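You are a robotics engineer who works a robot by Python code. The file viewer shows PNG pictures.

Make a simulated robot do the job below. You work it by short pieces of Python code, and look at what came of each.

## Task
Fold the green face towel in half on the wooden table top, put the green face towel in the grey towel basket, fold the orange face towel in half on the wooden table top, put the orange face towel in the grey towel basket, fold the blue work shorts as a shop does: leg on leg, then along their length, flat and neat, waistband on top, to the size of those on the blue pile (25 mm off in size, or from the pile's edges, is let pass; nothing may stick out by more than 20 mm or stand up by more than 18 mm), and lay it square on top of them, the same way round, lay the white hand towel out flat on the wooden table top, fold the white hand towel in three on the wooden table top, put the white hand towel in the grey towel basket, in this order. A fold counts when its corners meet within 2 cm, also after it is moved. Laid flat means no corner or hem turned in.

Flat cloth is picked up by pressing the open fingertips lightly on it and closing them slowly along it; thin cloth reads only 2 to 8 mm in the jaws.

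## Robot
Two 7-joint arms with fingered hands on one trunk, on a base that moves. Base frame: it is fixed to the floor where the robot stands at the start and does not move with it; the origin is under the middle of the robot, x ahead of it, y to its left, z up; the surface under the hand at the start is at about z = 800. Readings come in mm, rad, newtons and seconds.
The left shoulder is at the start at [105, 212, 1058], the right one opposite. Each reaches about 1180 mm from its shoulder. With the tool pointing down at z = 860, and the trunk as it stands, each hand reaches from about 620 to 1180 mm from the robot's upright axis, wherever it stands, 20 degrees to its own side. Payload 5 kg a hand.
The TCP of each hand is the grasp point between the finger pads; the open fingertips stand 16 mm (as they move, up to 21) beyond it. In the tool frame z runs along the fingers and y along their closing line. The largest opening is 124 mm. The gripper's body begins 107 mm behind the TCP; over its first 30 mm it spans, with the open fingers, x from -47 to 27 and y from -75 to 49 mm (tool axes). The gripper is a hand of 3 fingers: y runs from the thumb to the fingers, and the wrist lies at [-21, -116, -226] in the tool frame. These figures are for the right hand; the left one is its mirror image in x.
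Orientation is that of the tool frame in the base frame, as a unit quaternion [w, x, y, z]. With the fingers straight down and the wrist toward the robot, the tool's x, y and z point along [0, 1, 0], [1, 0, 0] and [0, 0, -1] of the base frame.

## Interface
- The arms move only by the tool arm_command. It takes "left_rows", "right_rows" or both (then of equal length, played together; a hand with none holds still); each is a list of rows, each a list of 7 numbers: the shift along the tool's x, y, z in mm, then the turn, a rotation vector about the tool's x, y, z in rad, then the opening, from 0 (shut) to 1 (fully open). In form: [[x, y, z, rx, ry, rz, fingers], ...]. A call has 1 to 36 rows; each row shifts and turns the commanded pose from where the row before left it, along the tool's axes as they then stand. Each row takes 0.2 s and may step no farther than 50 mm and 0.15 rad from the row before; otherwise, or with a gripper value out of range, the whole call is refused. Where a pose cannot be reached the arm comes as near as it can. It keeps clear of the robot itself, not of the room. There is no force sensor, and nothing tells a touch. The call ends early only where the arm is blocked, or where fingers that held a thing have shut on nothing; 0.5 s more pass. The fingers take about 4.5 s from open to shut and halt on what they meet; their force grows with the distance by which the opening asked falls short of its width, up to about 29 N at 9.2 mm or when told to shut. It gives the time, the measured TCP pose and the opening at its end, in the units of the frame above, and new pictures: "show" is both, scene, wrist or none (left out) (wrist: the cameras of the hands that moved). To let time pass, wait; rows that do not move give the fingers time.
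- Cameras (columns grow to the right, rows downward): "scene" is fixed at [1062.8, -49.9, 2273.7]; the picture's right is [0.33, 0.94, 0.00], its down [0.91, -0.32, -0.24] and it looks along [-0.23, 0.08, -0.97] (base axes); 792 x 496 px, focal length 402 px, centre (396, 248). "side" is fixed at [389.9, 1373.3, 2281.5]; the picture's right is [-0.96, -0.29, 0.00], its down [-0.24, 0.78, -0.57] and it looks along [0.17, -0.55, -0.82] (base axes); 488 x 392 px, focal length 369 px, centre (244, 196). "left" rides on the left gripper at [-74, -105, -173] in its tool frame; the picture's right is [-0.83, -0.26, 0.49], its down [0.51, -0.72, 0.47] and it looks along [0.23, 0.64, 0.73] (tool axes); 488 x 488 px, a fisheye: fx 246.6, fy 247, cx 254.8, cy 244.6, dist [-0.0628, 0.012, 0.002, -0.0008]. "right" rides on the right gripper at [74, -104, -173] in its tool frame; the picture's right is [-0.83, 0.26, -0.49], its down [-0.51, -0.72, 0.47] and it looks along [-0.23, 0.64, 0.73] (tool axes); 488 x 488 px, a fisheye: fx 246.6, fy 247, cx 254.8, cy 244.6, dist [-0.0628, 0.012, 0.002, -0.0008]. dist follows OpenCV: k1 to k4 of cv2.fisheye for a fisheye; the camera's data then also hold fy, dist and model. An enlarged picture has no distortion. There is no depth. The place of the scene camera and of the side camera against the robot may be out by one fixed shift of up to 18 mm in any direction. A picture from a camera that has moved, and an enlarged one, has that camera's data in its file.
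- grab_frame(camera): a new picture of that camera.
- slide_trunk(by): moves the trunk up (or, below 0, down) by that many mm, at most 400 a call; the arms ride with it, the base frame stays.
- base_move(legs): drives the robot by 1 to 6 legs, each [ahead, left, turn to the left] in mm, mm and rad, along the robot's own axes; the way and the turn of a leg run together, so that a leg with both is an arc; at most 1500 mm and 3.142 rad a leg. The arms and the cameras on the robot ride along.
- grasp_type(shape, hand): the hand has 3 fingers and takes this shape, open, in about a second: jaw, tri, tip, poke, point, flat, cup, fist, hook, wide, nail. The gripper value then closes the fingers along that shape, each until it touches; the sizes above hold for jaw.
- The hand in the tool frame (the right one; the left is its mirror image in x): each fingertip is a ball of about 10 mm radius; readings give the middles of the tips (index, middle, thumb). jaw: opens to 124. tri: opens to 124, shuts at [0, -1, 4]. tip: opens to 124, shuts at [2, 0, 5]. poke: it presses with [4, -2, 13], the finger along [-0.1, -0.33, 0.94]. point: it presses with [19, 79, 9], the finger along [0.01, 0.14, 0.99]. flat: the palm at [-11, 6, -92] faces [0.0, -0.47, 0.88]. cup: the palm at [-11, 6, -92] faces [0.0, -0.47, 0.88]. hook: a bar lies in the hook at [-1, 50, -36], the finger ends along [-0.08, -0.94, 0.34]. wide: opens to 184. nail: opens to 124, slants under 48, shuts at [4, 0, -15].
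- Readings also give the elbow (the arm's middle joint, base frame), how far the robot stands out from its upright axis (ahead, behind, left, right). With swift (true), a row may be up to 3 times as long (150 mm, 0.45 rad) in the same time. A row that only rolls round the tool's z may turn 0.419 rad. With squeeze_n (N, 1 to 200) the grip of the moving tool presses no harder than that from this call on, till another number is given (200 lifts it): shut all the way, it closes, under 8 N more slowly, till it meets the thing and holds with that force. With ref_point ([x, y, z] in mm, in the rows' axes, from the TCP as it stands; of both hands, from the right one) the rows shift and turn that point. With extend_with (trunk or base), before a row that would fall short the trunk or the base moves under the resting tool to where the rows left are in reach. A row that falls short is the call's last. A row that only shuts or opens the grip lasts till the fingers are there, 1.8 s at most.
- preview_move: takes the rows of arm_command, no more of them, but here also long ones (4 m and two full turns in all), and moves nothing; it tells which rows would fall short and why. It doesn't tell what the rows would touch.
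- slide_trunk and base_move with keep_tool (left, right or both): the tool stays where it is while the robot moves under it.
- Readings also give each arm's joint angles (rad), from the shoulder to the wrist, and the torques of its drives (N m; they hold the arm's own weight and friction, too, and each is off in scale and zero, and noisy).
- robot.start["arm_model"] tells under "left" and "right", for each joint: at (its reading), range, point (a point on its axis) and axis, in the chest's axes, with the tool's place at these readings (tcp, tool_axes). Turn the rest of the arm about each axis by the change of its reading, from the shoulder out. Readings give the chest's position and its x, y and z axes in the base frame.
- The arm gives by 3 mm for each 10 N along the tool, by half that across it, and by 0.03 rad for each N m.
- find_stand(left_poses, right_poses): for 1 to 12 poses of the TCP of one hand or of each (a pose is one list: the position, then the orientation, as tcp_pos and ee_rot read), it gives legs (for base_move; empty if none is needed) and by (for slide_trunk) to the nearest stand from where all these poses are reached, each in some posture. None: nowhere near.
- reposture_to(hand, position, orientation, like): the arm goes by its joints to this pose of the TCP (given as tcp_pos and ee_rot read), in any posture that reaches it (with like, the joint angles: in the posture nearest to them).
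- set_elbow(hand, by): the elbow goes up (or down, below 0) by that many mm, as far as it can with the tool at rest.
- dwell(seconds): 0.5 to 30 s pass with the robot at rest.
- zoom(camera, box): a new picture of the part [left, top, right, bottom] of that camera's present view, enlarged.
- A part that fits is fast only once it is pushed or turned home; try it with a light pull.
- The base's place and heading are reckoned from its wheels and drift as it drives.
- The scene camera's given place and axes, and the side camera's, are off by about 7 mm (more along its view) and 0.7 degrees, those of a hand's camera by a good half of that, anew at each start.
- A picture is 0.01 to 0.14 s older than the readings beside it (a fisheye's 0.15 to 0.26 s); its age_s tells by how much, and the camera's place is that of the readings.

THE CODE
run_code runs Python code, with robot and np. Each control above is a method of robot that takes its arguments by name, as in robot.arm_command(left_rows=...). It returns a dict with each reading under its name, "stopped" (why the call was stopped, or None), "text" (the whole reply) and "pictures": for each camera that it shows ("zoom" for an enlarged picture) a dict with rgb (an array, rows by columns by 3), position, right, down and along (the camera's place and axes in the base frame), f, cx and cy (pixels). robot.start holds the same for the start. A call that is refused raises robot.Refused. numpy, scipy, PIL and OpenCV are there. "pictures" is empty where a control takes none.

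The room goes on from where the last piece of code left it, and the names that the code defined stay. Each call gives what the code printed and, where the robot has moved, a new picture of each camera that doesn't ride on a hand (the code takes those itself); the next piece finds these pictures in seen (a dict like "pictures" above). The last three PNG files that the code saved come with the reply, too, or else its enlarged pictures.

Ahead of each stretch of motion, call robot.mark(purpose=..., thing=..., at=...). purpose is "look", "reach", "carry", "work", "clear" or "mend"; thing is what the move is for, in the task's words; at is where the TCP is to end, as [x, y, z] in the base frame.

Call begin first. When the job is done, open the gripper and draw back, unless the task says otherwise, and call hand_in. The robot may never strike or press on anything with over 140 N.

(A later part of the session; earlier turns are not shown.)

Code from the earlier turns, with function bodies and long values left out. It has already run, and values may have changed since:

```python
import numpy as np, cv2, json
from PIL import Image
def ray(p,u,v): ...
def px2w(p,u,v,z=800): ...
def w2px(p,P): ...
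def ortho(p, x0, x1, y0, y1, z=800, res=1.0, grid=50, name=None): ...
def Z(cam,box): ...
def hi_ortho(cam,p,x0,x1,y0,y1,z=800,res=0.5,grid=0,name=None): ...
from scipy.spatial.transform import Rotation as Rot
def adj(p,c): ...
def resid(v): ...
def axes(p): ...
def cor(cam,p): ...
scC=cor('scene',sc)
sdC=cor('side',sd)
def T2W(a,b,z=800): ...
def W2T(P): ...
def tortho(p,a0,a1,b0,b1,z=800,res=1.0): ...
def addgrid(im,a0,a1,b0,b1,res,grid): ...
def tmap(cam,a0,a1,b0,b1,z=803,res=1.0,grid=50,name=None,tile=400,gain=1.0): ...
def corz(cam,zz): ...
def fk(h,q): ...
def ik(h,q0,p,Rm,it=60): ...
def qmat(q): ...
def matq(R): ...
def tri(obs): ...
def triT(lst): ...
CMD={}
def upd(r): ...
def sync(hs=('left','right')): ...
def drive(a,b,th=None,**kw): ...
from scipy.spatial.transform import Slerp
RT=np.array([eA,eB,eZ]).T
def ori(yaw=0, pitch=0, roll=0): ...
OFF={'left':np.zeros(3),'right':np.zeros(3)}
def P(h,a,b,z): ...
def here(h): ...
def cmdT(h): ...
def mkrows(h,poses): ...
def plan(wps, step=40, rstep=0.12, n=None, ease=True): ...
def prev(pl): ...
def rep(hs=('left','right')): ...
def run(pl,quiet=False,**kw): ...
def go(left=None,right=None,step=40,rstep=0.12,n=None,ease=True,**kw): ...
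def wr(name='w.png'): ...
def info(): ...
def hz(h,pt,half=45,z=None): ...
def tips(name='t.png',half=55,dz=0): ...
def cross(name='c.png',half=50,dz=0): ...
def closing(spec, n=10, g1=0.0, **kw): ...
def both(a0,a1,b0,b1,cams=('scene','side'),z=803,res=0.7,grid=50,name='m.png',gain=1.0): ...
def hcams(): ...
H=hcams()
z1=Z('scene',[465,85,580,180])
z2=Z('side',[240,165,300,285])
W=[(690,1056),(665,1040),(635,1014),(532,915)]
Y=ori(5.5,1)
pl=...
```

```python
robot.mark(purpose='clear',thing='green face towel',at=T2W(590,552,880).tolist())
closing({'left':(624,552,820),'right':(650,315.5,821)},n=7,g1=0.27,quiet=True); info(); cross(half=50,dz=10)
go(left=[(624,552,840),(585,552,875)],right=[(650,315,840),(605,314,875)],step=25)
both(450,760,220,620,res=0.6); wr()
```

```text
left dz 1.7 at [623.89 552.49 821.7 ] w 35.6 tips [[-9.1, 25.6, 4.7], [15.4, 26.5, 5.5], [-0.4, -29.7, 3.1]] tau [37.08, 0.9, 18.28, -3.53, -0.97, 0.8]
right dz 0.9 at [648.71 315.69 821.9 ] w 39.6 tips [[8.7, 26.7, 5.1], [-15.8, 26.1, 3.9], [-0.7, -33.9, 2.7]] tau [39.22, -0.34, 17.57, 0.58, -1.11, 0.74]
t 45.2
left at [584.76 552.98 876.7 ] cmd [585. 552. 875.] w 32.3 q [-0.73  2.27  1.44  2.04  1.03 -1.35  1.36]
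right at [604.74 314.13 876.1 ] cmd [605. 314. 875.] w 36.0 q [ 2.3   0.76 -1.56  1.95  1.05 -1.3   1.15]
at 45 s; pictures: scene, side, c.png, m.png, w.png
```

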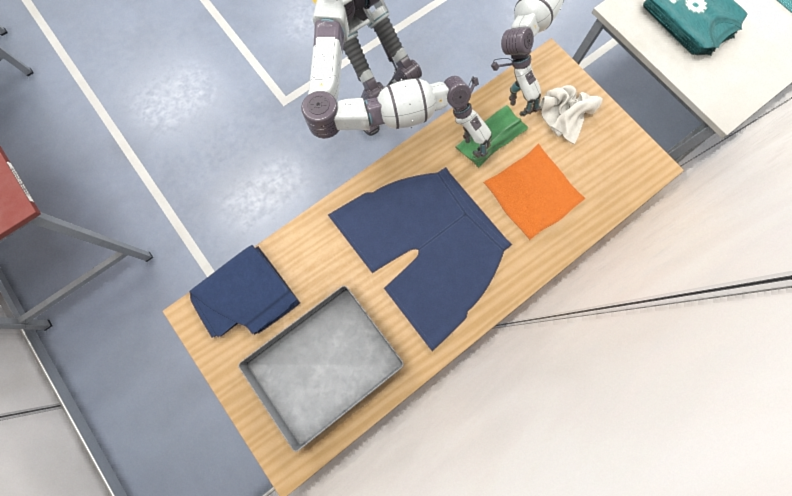

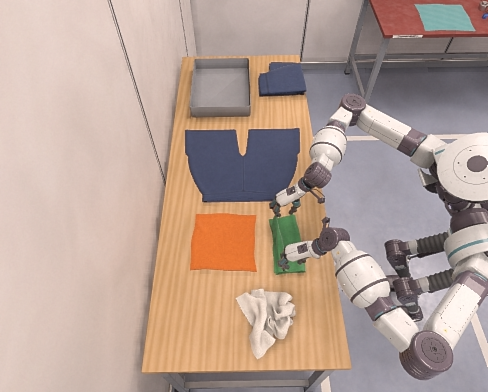

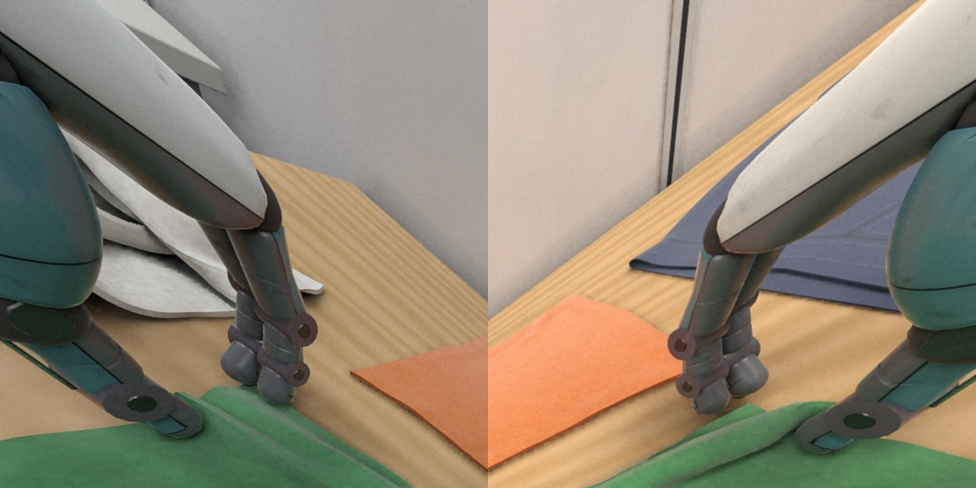

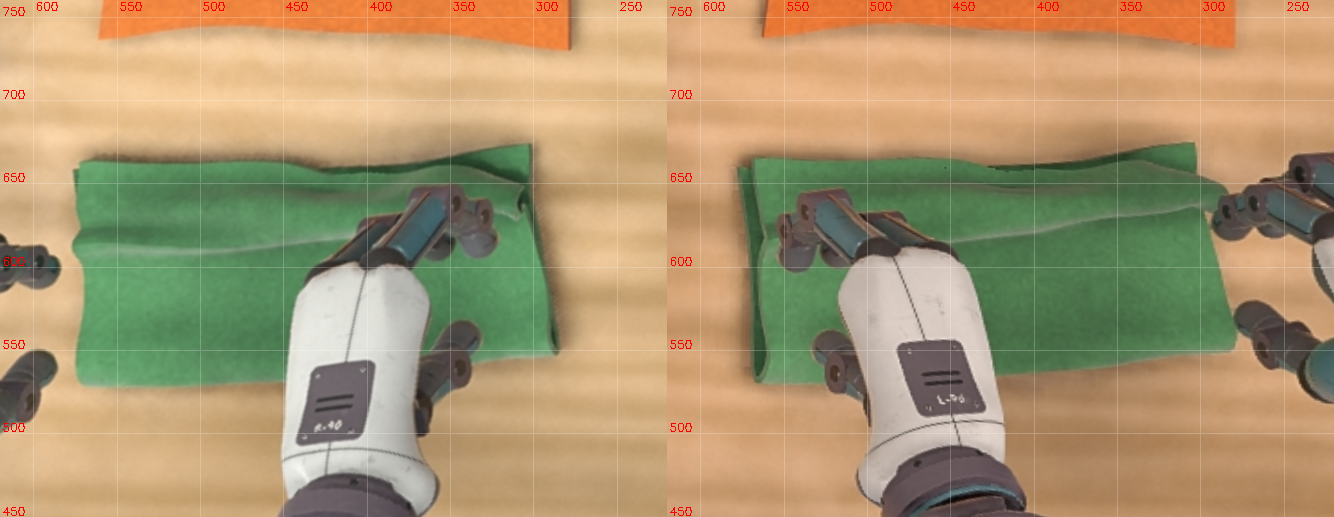

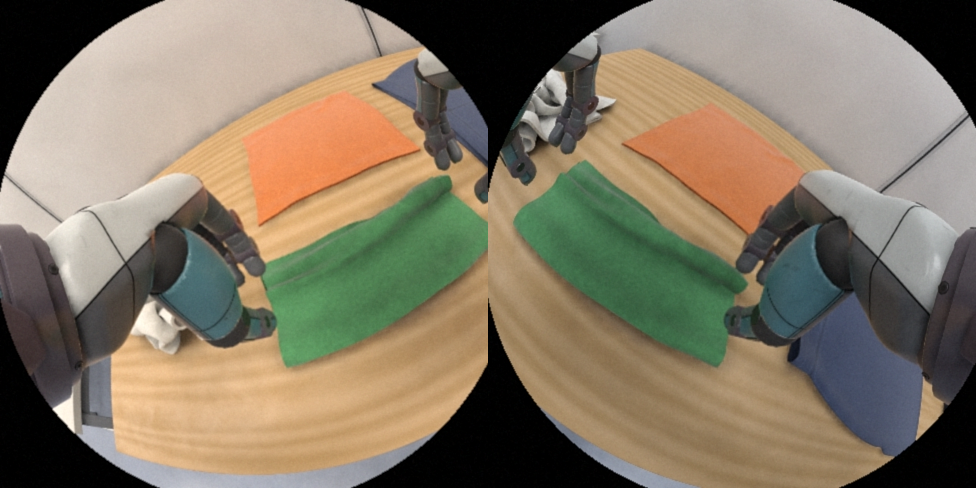

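```python
def look(pt,half_mm=60,cams=('scene','side','left','right'),name='t.png'):
    ims=[]; W=T2W(*pt)
    for c in cams:
        p=cor(c,robot.grab_frame(camera=c)['pictures'][c]) if c in('left','right') else {'scene':scC,'side':sdC}[c]
        uv=w2px(p,W); hp=half_mm*p['f']/np.linalg.norm(W-p['position']); Hh,Ww=p['rgb'].shape[:2]
        box=[max(0,uv[0]-hp),max(0,uv[1]-hp),min(Ww,uv[0]+hp),min(Hh,uv[1]+hp)]
        if box[2]-box[0]<4 or box[3]-box[1]<4: continue
        im=Z(c,box)['rgb']; h_,w_=im.shape[:2]; im=im[:,(w_-h_)//2:(w_+h_)//2]
        ims.append(cv2.resize(im,(480,480),interpolation=cv2.INTER_CUBIC))
    if len(ims)==4: out=np.vstack([np.hstack(ims[:2]),np.hstack(ims[2:])])
    else: out=np.hstack(ims)
    Image.fromarray(out).save(name)
look((645,315,812),55)
```

```text
at 45 s; pictures: t.png
```

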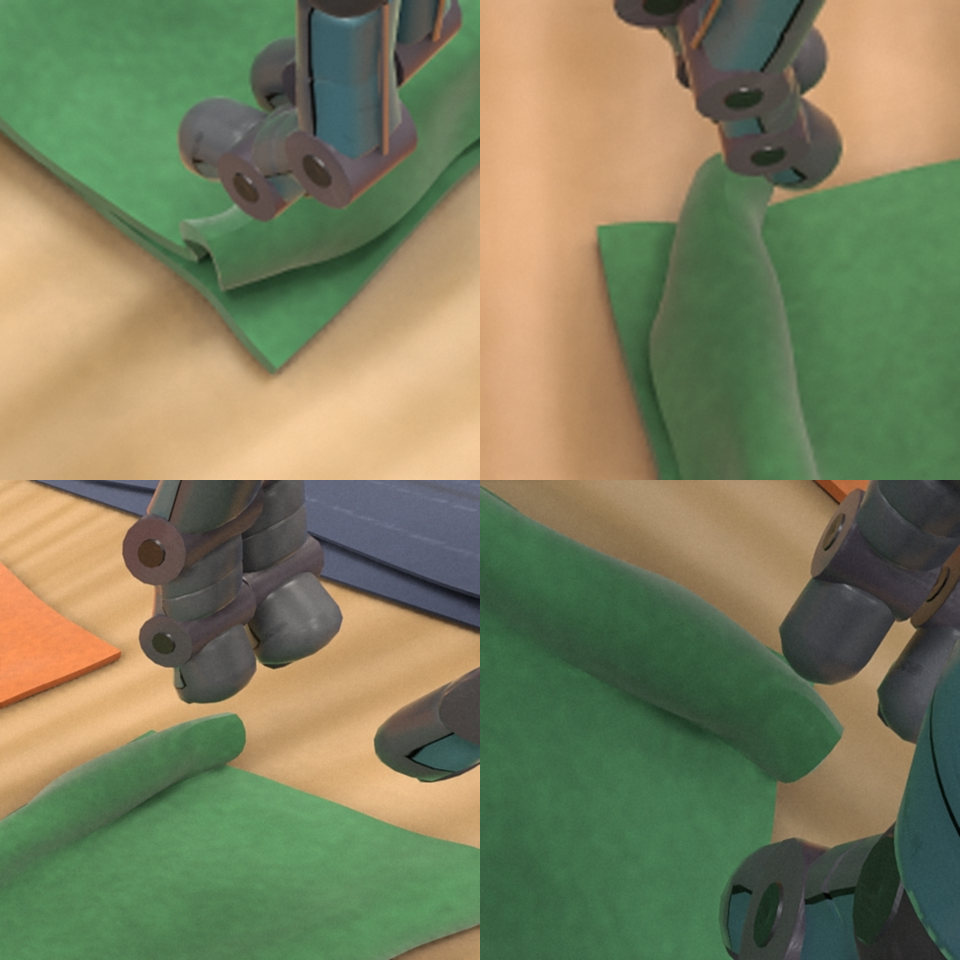

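```python
robot.mark(purpose='work',thing='green face towel',at=T2W(632,318,819).tolist())
YL=ori(4,0.5); YR=ori(4,3.5)
go(left=[(630,553,845,YL,0.08),(638,554,819,YL,0.06)],right=[(607,315,845,YR,0.08),(609,315,819,YR,0.06)],n=7,quiet=True); info()
closing({'left':(614,552,819),'right':(632,317,819)},n=9,g1=0.44,quiet=True); info(); cross(half=50,dz=10); both(480,720,250,620,res=0.6); look((655,315,812),55)
```

```text
left dz 2.2 at [637.8  554.43 821.2 ] w 9.7 tips [[-9.2, 12.0, 4.7], [14.9, 13.7, 5.3], [-0.1, -14.7, 3.0]] tau [37.72, 1.2, 19.06, -2.72, -1.05, 0.95]
right dz 2.0 at [608.04 315.3  821.  ] w 9.9 tips [[8.5, 11.0, 4.0], [-15.2, 12.1, 3.6], [0.0, -14.3, 3.5]] tau [37.72, -1.69, 15.73, -0.08, -0.93, 0.48]
left dz 1.2 at [613.26 552.35 820.2 ] w 58.4 tips [[-8.3, 37.9, 5.1], [16.1, 36.9, 4.6], [0.4, -43.2, 3.0]] tau [37.37, 1.79, 18.41, -3.45, -0.91, 0.82]
right dz 1.0 at [631.03 317.44 820.  ] w 47.7 tips [[7.9, 31.7, 3.5], [-15.0, 34.3, 3.9], [1.3, -26.0, 2.5]] tau [38.94, -0.46, 17.45, 0.01, -1.2, 0.72]
at 50 s; pictures: scene, side, c.png, m.png, t.png
```

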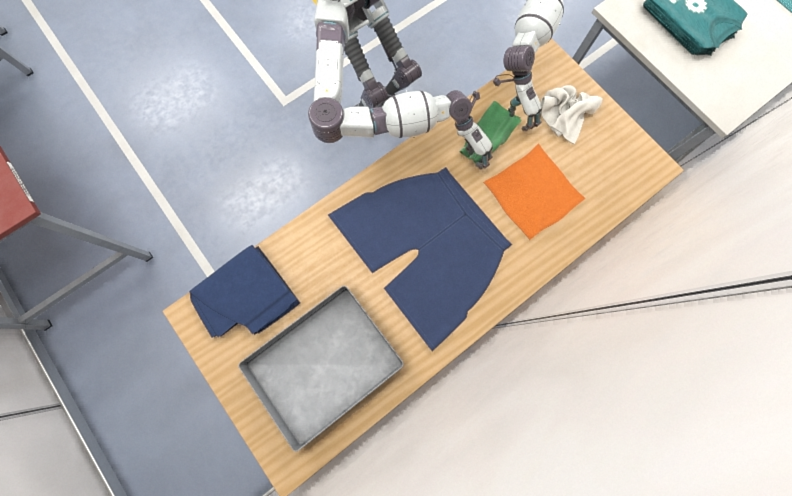

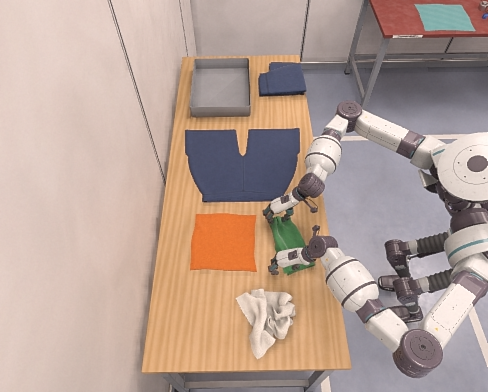

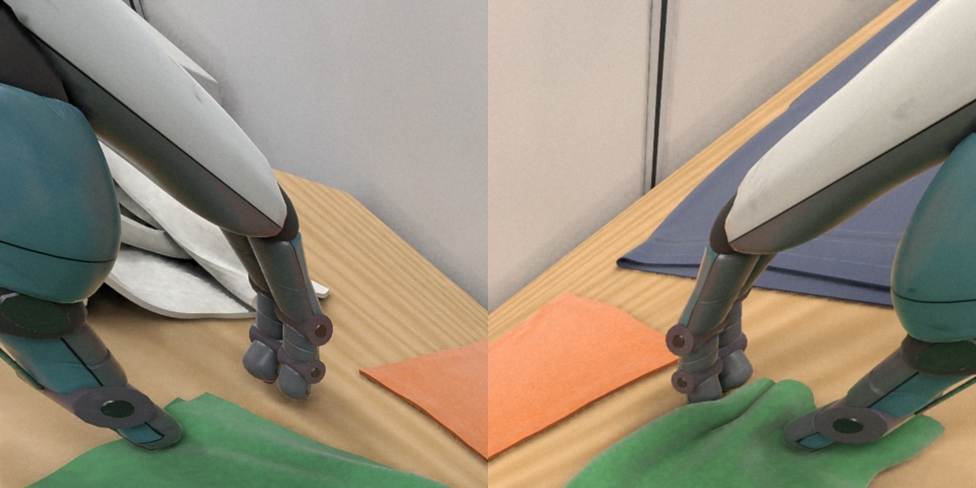

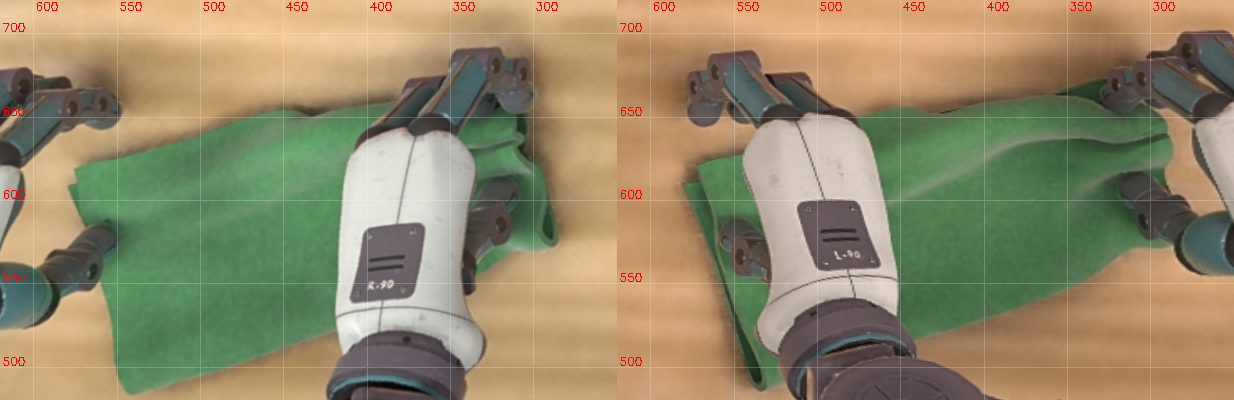

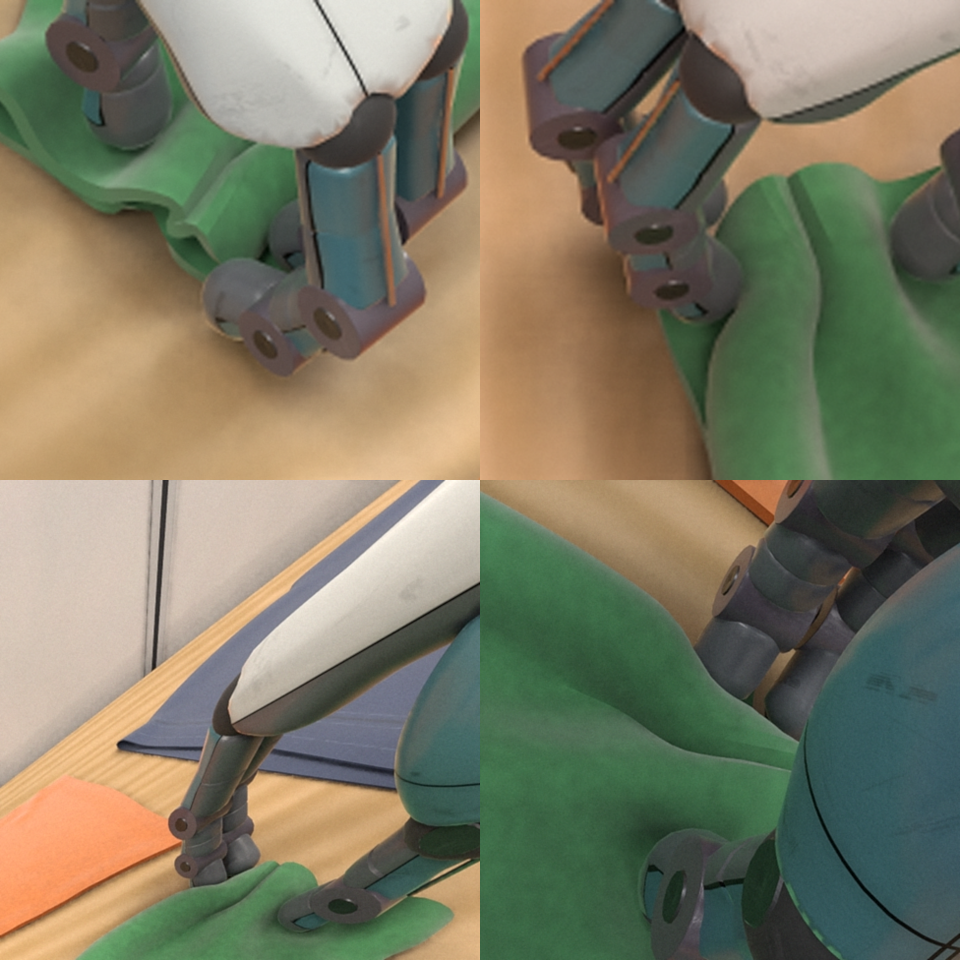

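```python
robot.mark(purpose='mend',thing='green face towel',at=T2W(614,315,818).tolist())
p0,R0_=CMD['right']; p1=P('right',614,315,818); n=10
sl=Slerp([0,1],Rot.from_matrix([R0_,ori(4,1.5)]))
pl={'right':[(p0+(p1-p0)*(i+1)/n,sl(min(1,(i+1)/3)).as_matrix(),0.44+0.03*min(i+1,7)) for i in range(n)]}
run(pl,quiet=True); info(); cross(half=50,dz=10); both(460,720,250,620,res=0.6); look((645,315,812),55)
```

```text
left dz 1.5 at [613.2  552.48 820.5 ] w 54.5 tips [[-8.3, 37.9, 5.1], [16.1, 36.9, 4.6], [-0.1, -37.2, 3.3]] tau [35.92, 2.46, 18.28, -2.8, -0.98, 0.79]
right dz 1.3 at [613.46 314.86 819.3 ] w 85.0 tips [[9.2, 49.5, 4.7], [-15.1, 49.7, 5.1], [0.2, -55.7, 4.2]] tau [38.85, -0.97, 16.38, -0.35, -1.02, 0.56]
at 53 s; pictures: scene, side, c.png, m.png, t.png
```

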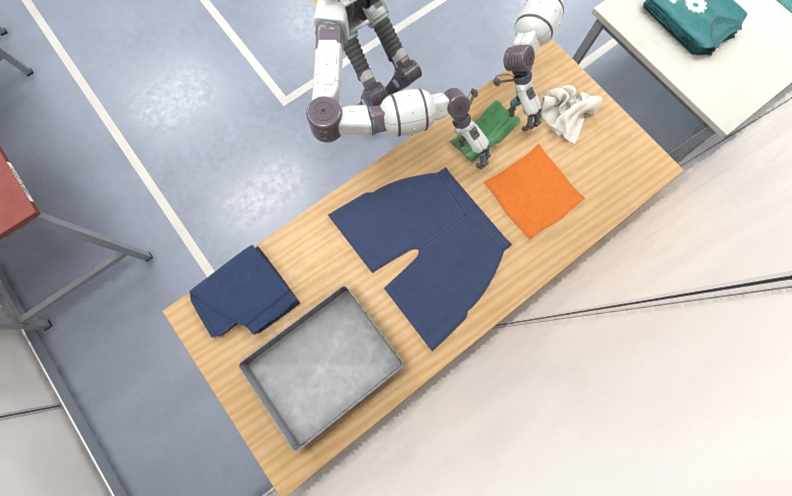

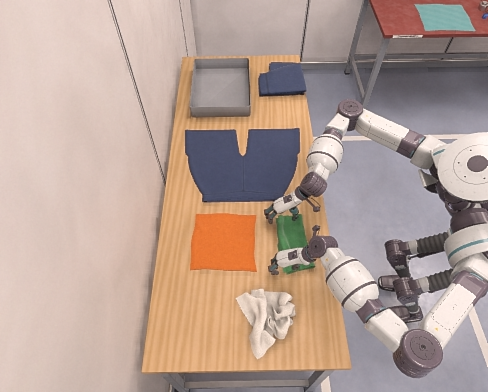

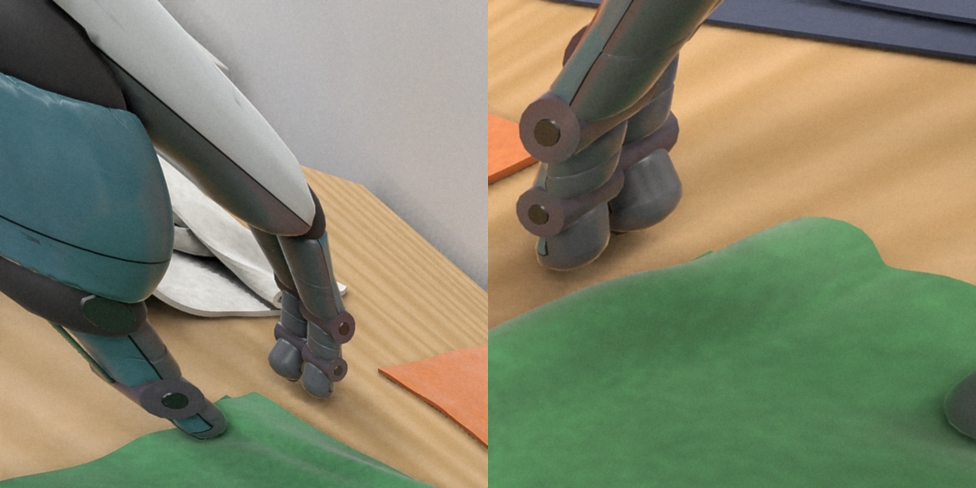

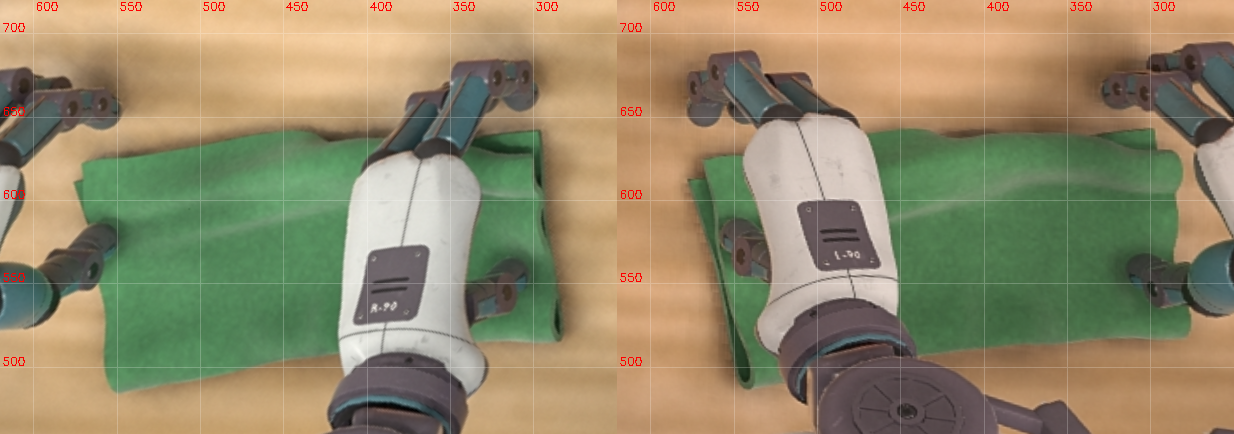

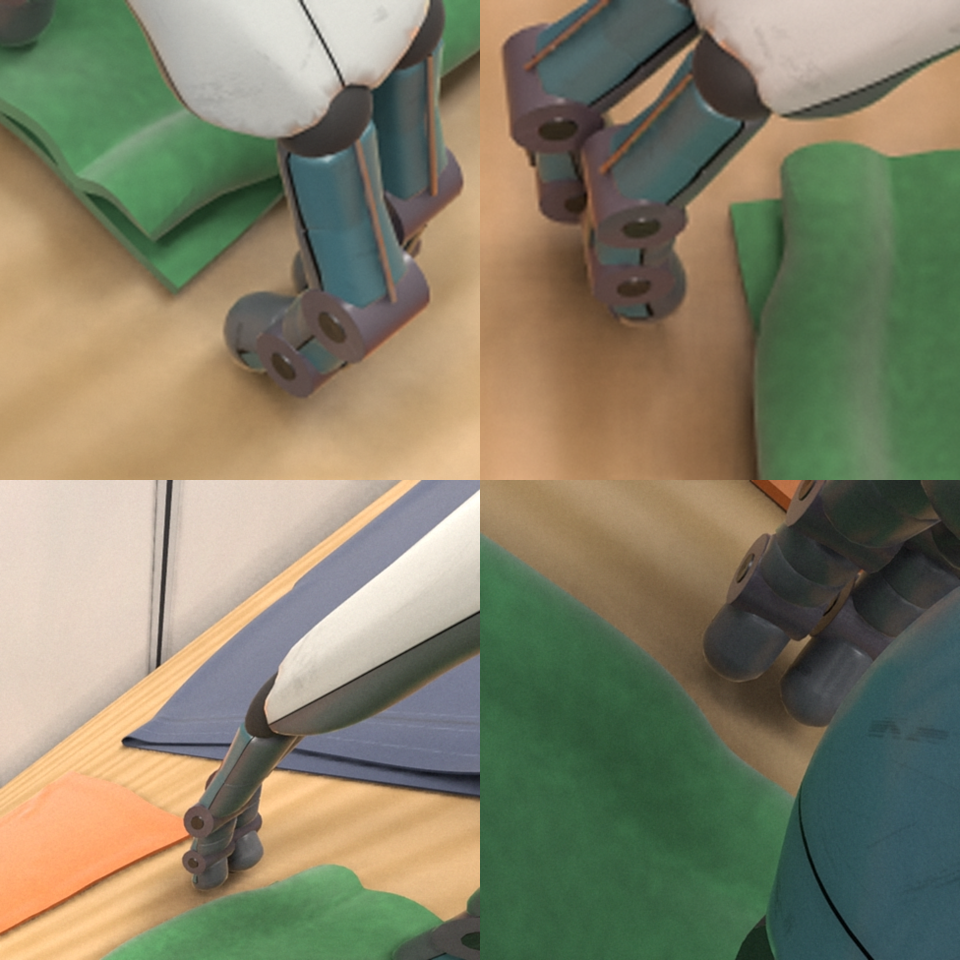

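```python
robot.mark(purpose='clear',thing='green face towel',at=T2W(580,545,862).tolist())
go(left=[(612,552,840),(580,545,865,ori(9,1.5),0.29)],right=[(612,315,840),(593,316,865,ori(3,1.5),0.29)],n=9,quiet=True)
upd(robot.dwell(seconds=1.0)); info(); both(460,720,250,620,res=0.6); both(460,720,250,620,('left','right'),res=0.6,name='m2.png'); look((630,310,808),45)
```

```text
left dz 0.7 at [579.64 545.99 865.7 ] w 38.4 tips [[-8.4, 28.3, 4.5], [15.9, 27.4, 3.5], [-0.3, -28.3, 3.1]] tau [35.43, 2.78, 17.97, -4.54, -1.13, 0.62]
right dz 0.3 at [592.78 316.4  865.3 ] w 35.1 tips [[7.3, 27.0, 5.2], [-16.0, 27.4, 5.0], [-0.1, -29.0, 3.7]] tau [38.31, -2.04, 16.44, -1.25, -1.14, 0.79]
at 56 s; pictures: scene, side, m.png, m2.png, t.png
```

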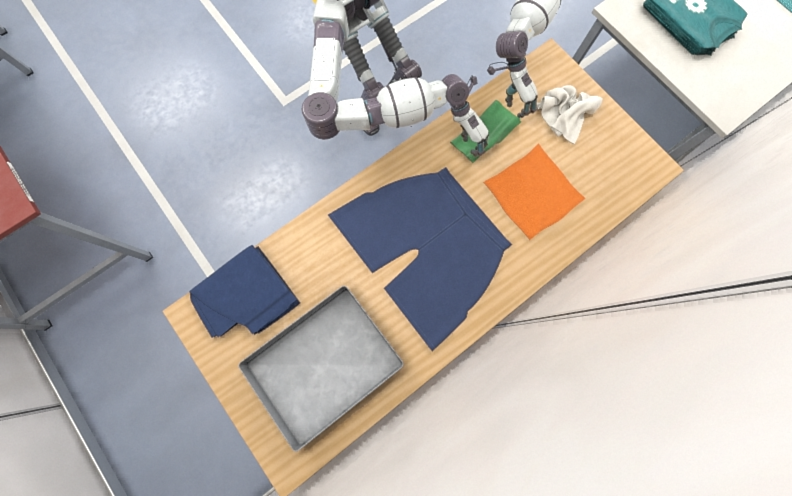

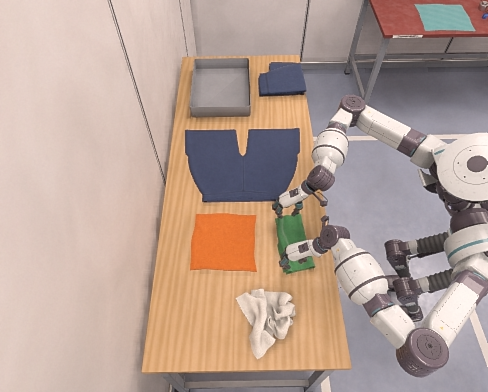

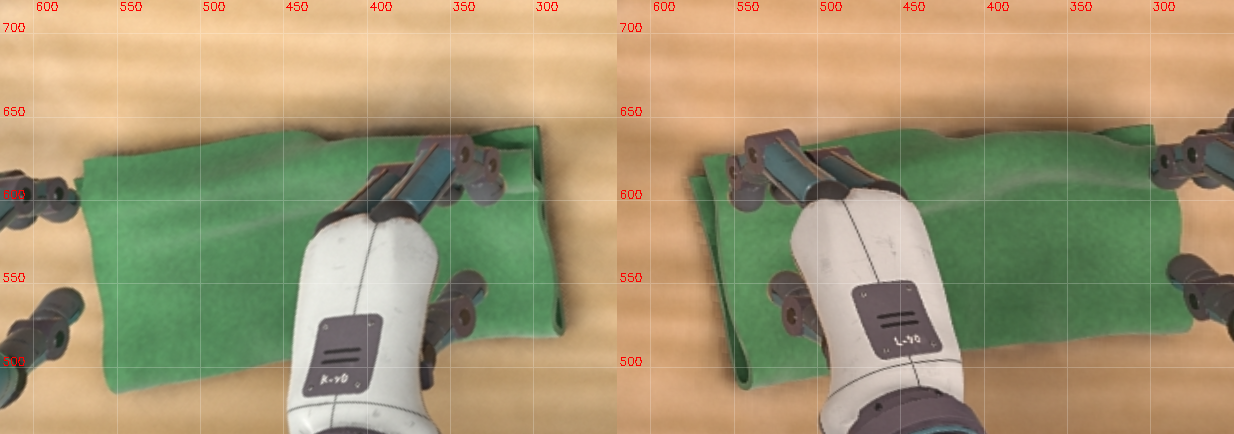

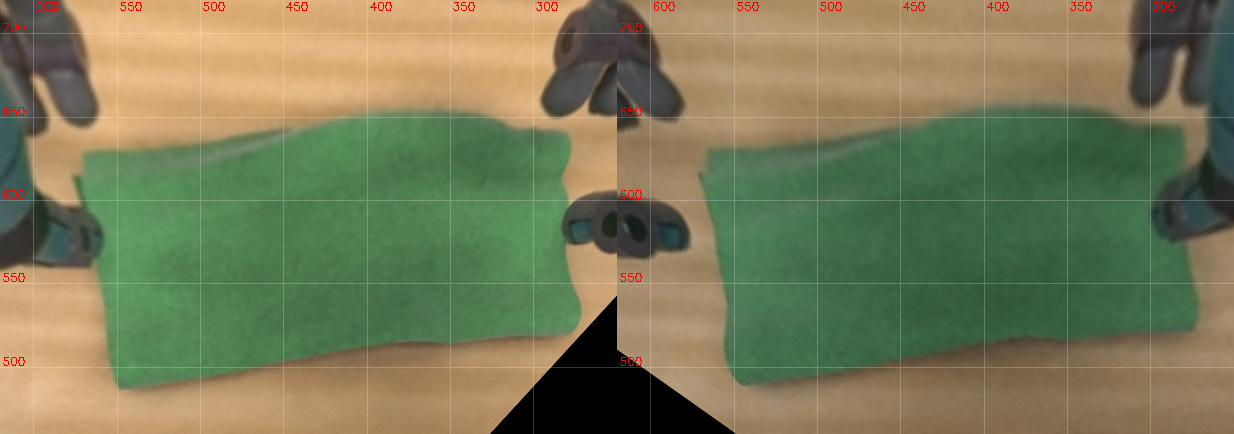

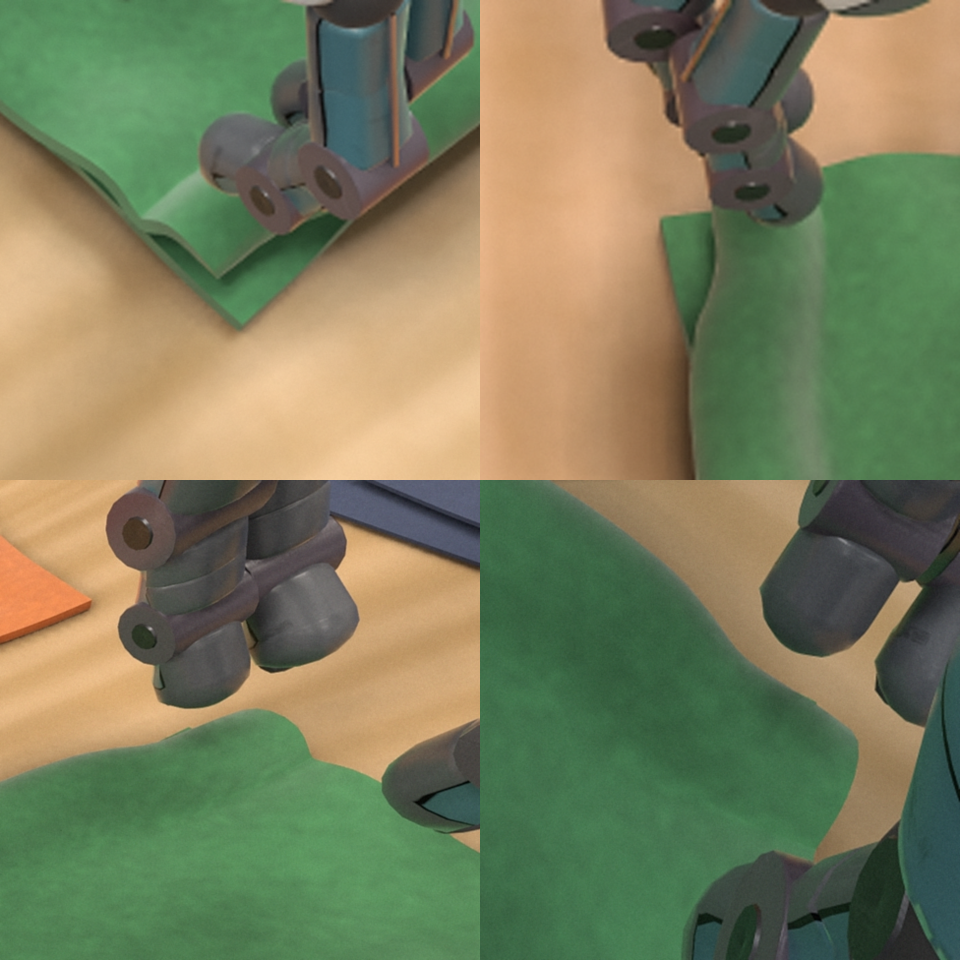

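```python
robot.mark(purpose='work',thing='green face towel',at=T2W(596,336,820).tolist())
YR=ori(3,-1)
go(right=[(587,336,838,YR),(596,336,819,YR)],step=12,quiet=True); info(); look((630,330,808),50,name='t1.png')
go(right=[(597,335,835),(594,318,852,ori(3,1.5))],step=15,quiet=True); look((630,320,808),50); both(460,720,250,620,('scene','right'),res=0.6)
```

```text
left dz 1.0 at [579.2  545.92 866.  ] w 38.4 tips [[-8.4, 28.3, 4.5], [15.9, 27.4, 3.5], [-0.3, -28.3, 3.1]] tau [35.12, 2.16, 17.98, -4.61, -1.17, 0.59]
right dz 2.7 at [595.53 336.6  821.7 ] w 34.7 tips [[8.1, 26.9, 4.8], [-15.6, 26.4, 5.0], [-0.1, -29.0, 3.7]] tau [37.83, -1.42, 15.32, -1.01, -1.21, 0.49]
at 60 s; pictures: scene, side, t1.png, t.png, m.png
```

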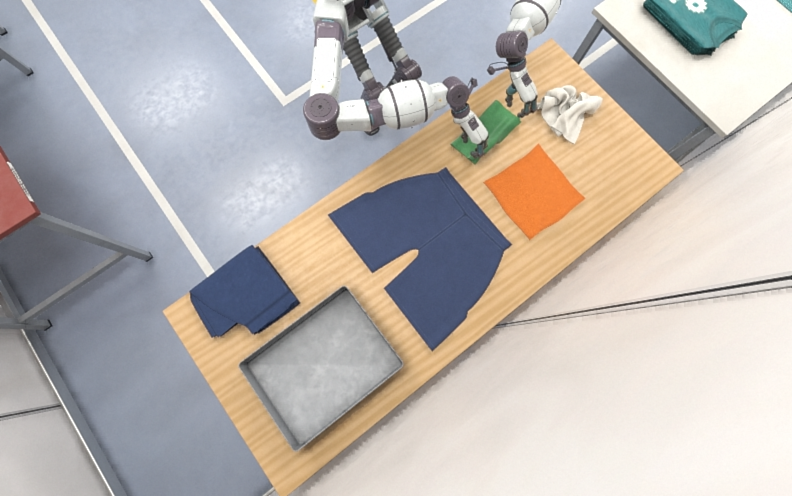

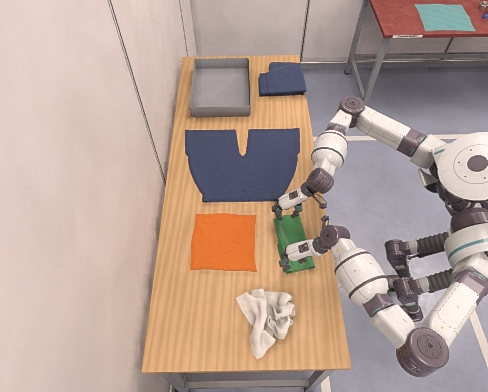

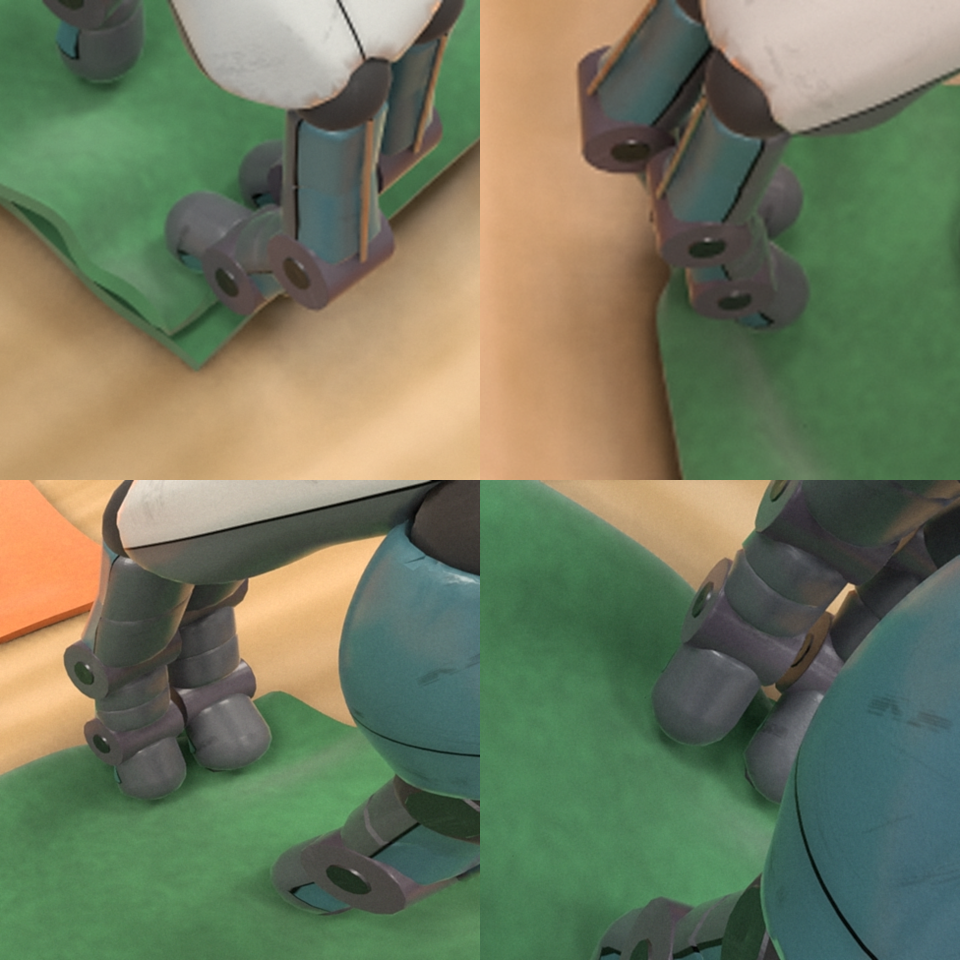

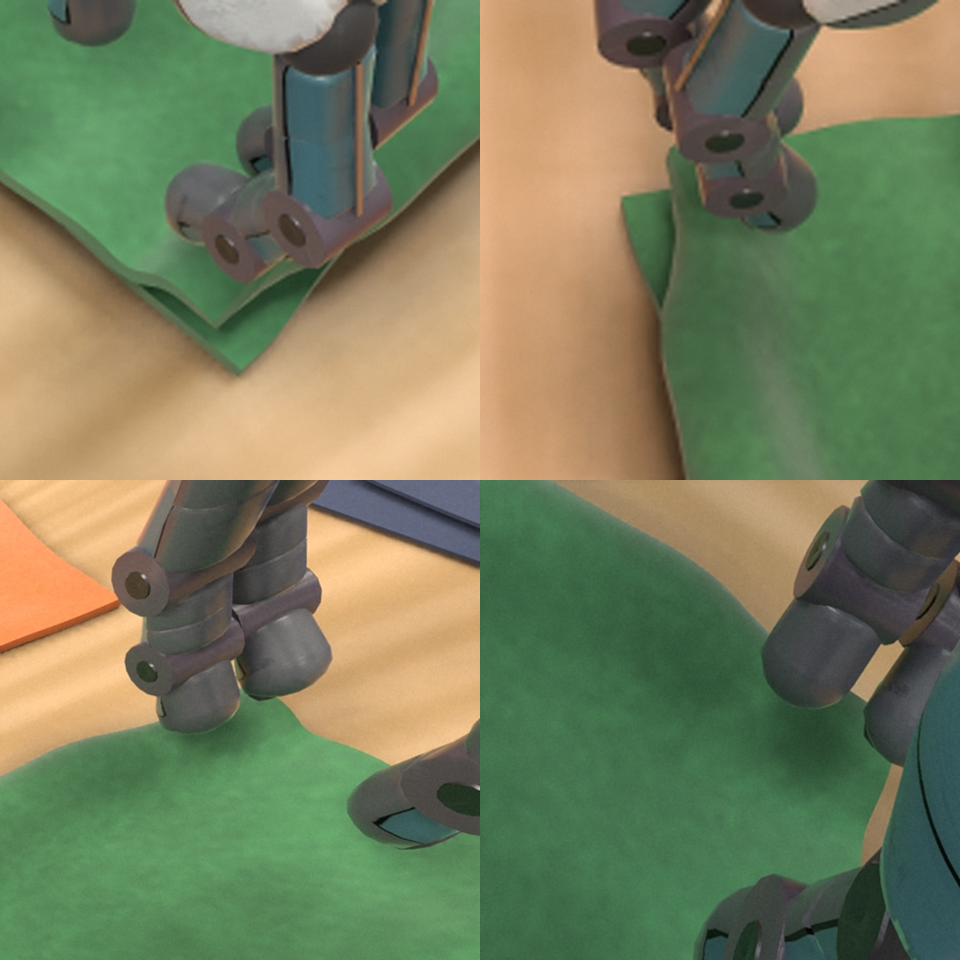

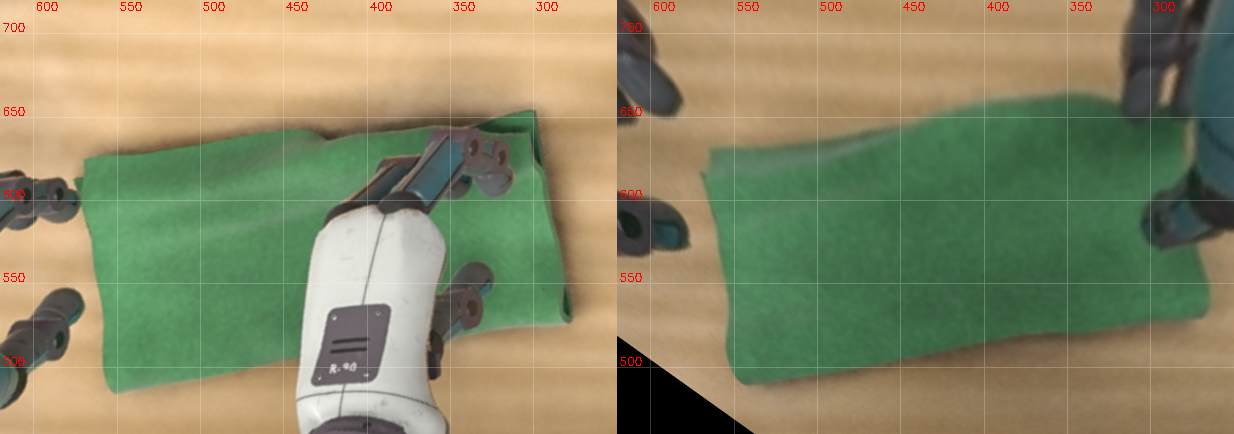

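```python
robot.mark(purpose='reach',thing='green face towel',at=T2W(527,536,816).tolist())
Y=ori(9,2)
go(left=[(535,537,845,Y),(527,536,828,Y),(527,536,816,Y)],right=[(570,308,842,Y),(566,308,828,Y),(566,308,816,Y)],step=15,quiet=True); info(); cross(half=50,dz=10,name='c0.png')
closing({'left':(527,536,814),'right':(566,308,814)},n=9,quiet=True,squeeze_n=12); info(); cross(half=50,dz=10); both(460,720,250,620,('scene','side'),res=0.6)
```

```text
left dz 2.6 at [525.76 536.84 818.6 ] w 36.3 tips [[-8.1, 26.2, 5.0], [15.5, 26.8, 4.4], [0.2, -25.9, 3.3]] tau [31.35, 1.06, 15.88, -2.85, -0.85, 0.2]
right dz 4.0 at [566.11 308.49 820.  ] w 34.7 tips [[8.6, 27.8, 5.3], [-16.1, 27.4, 5.2], [-0.3, -27.4, 4.4]] tau [33.74, -2.03, 15.1, 1.25, -0.46, 0.25]
left dz 3.7 at [525.69 536.97 817.7 ] w 16.7 tips [[-8.5, 14.1, 3.1], [16.3, 16.1, 2.8], [-2.0, -10.9, 1.1]] tau [30.66, 1.61, 14.63, -2.52, -0.49, 0.35]
right dz 3.8 at [565.73 308.3  817.8 ] w 19.0 tips [[8.8, 15.6, 3.8], [-14.6, 17.6, 3.5], [1.3, -11.4, 1.2]] tau [32.11, 0.32, 13.69, 0.72, -0.2, 0.01]
at 65 s; pictures: scene, side, c0.png, c.png, m.png
```

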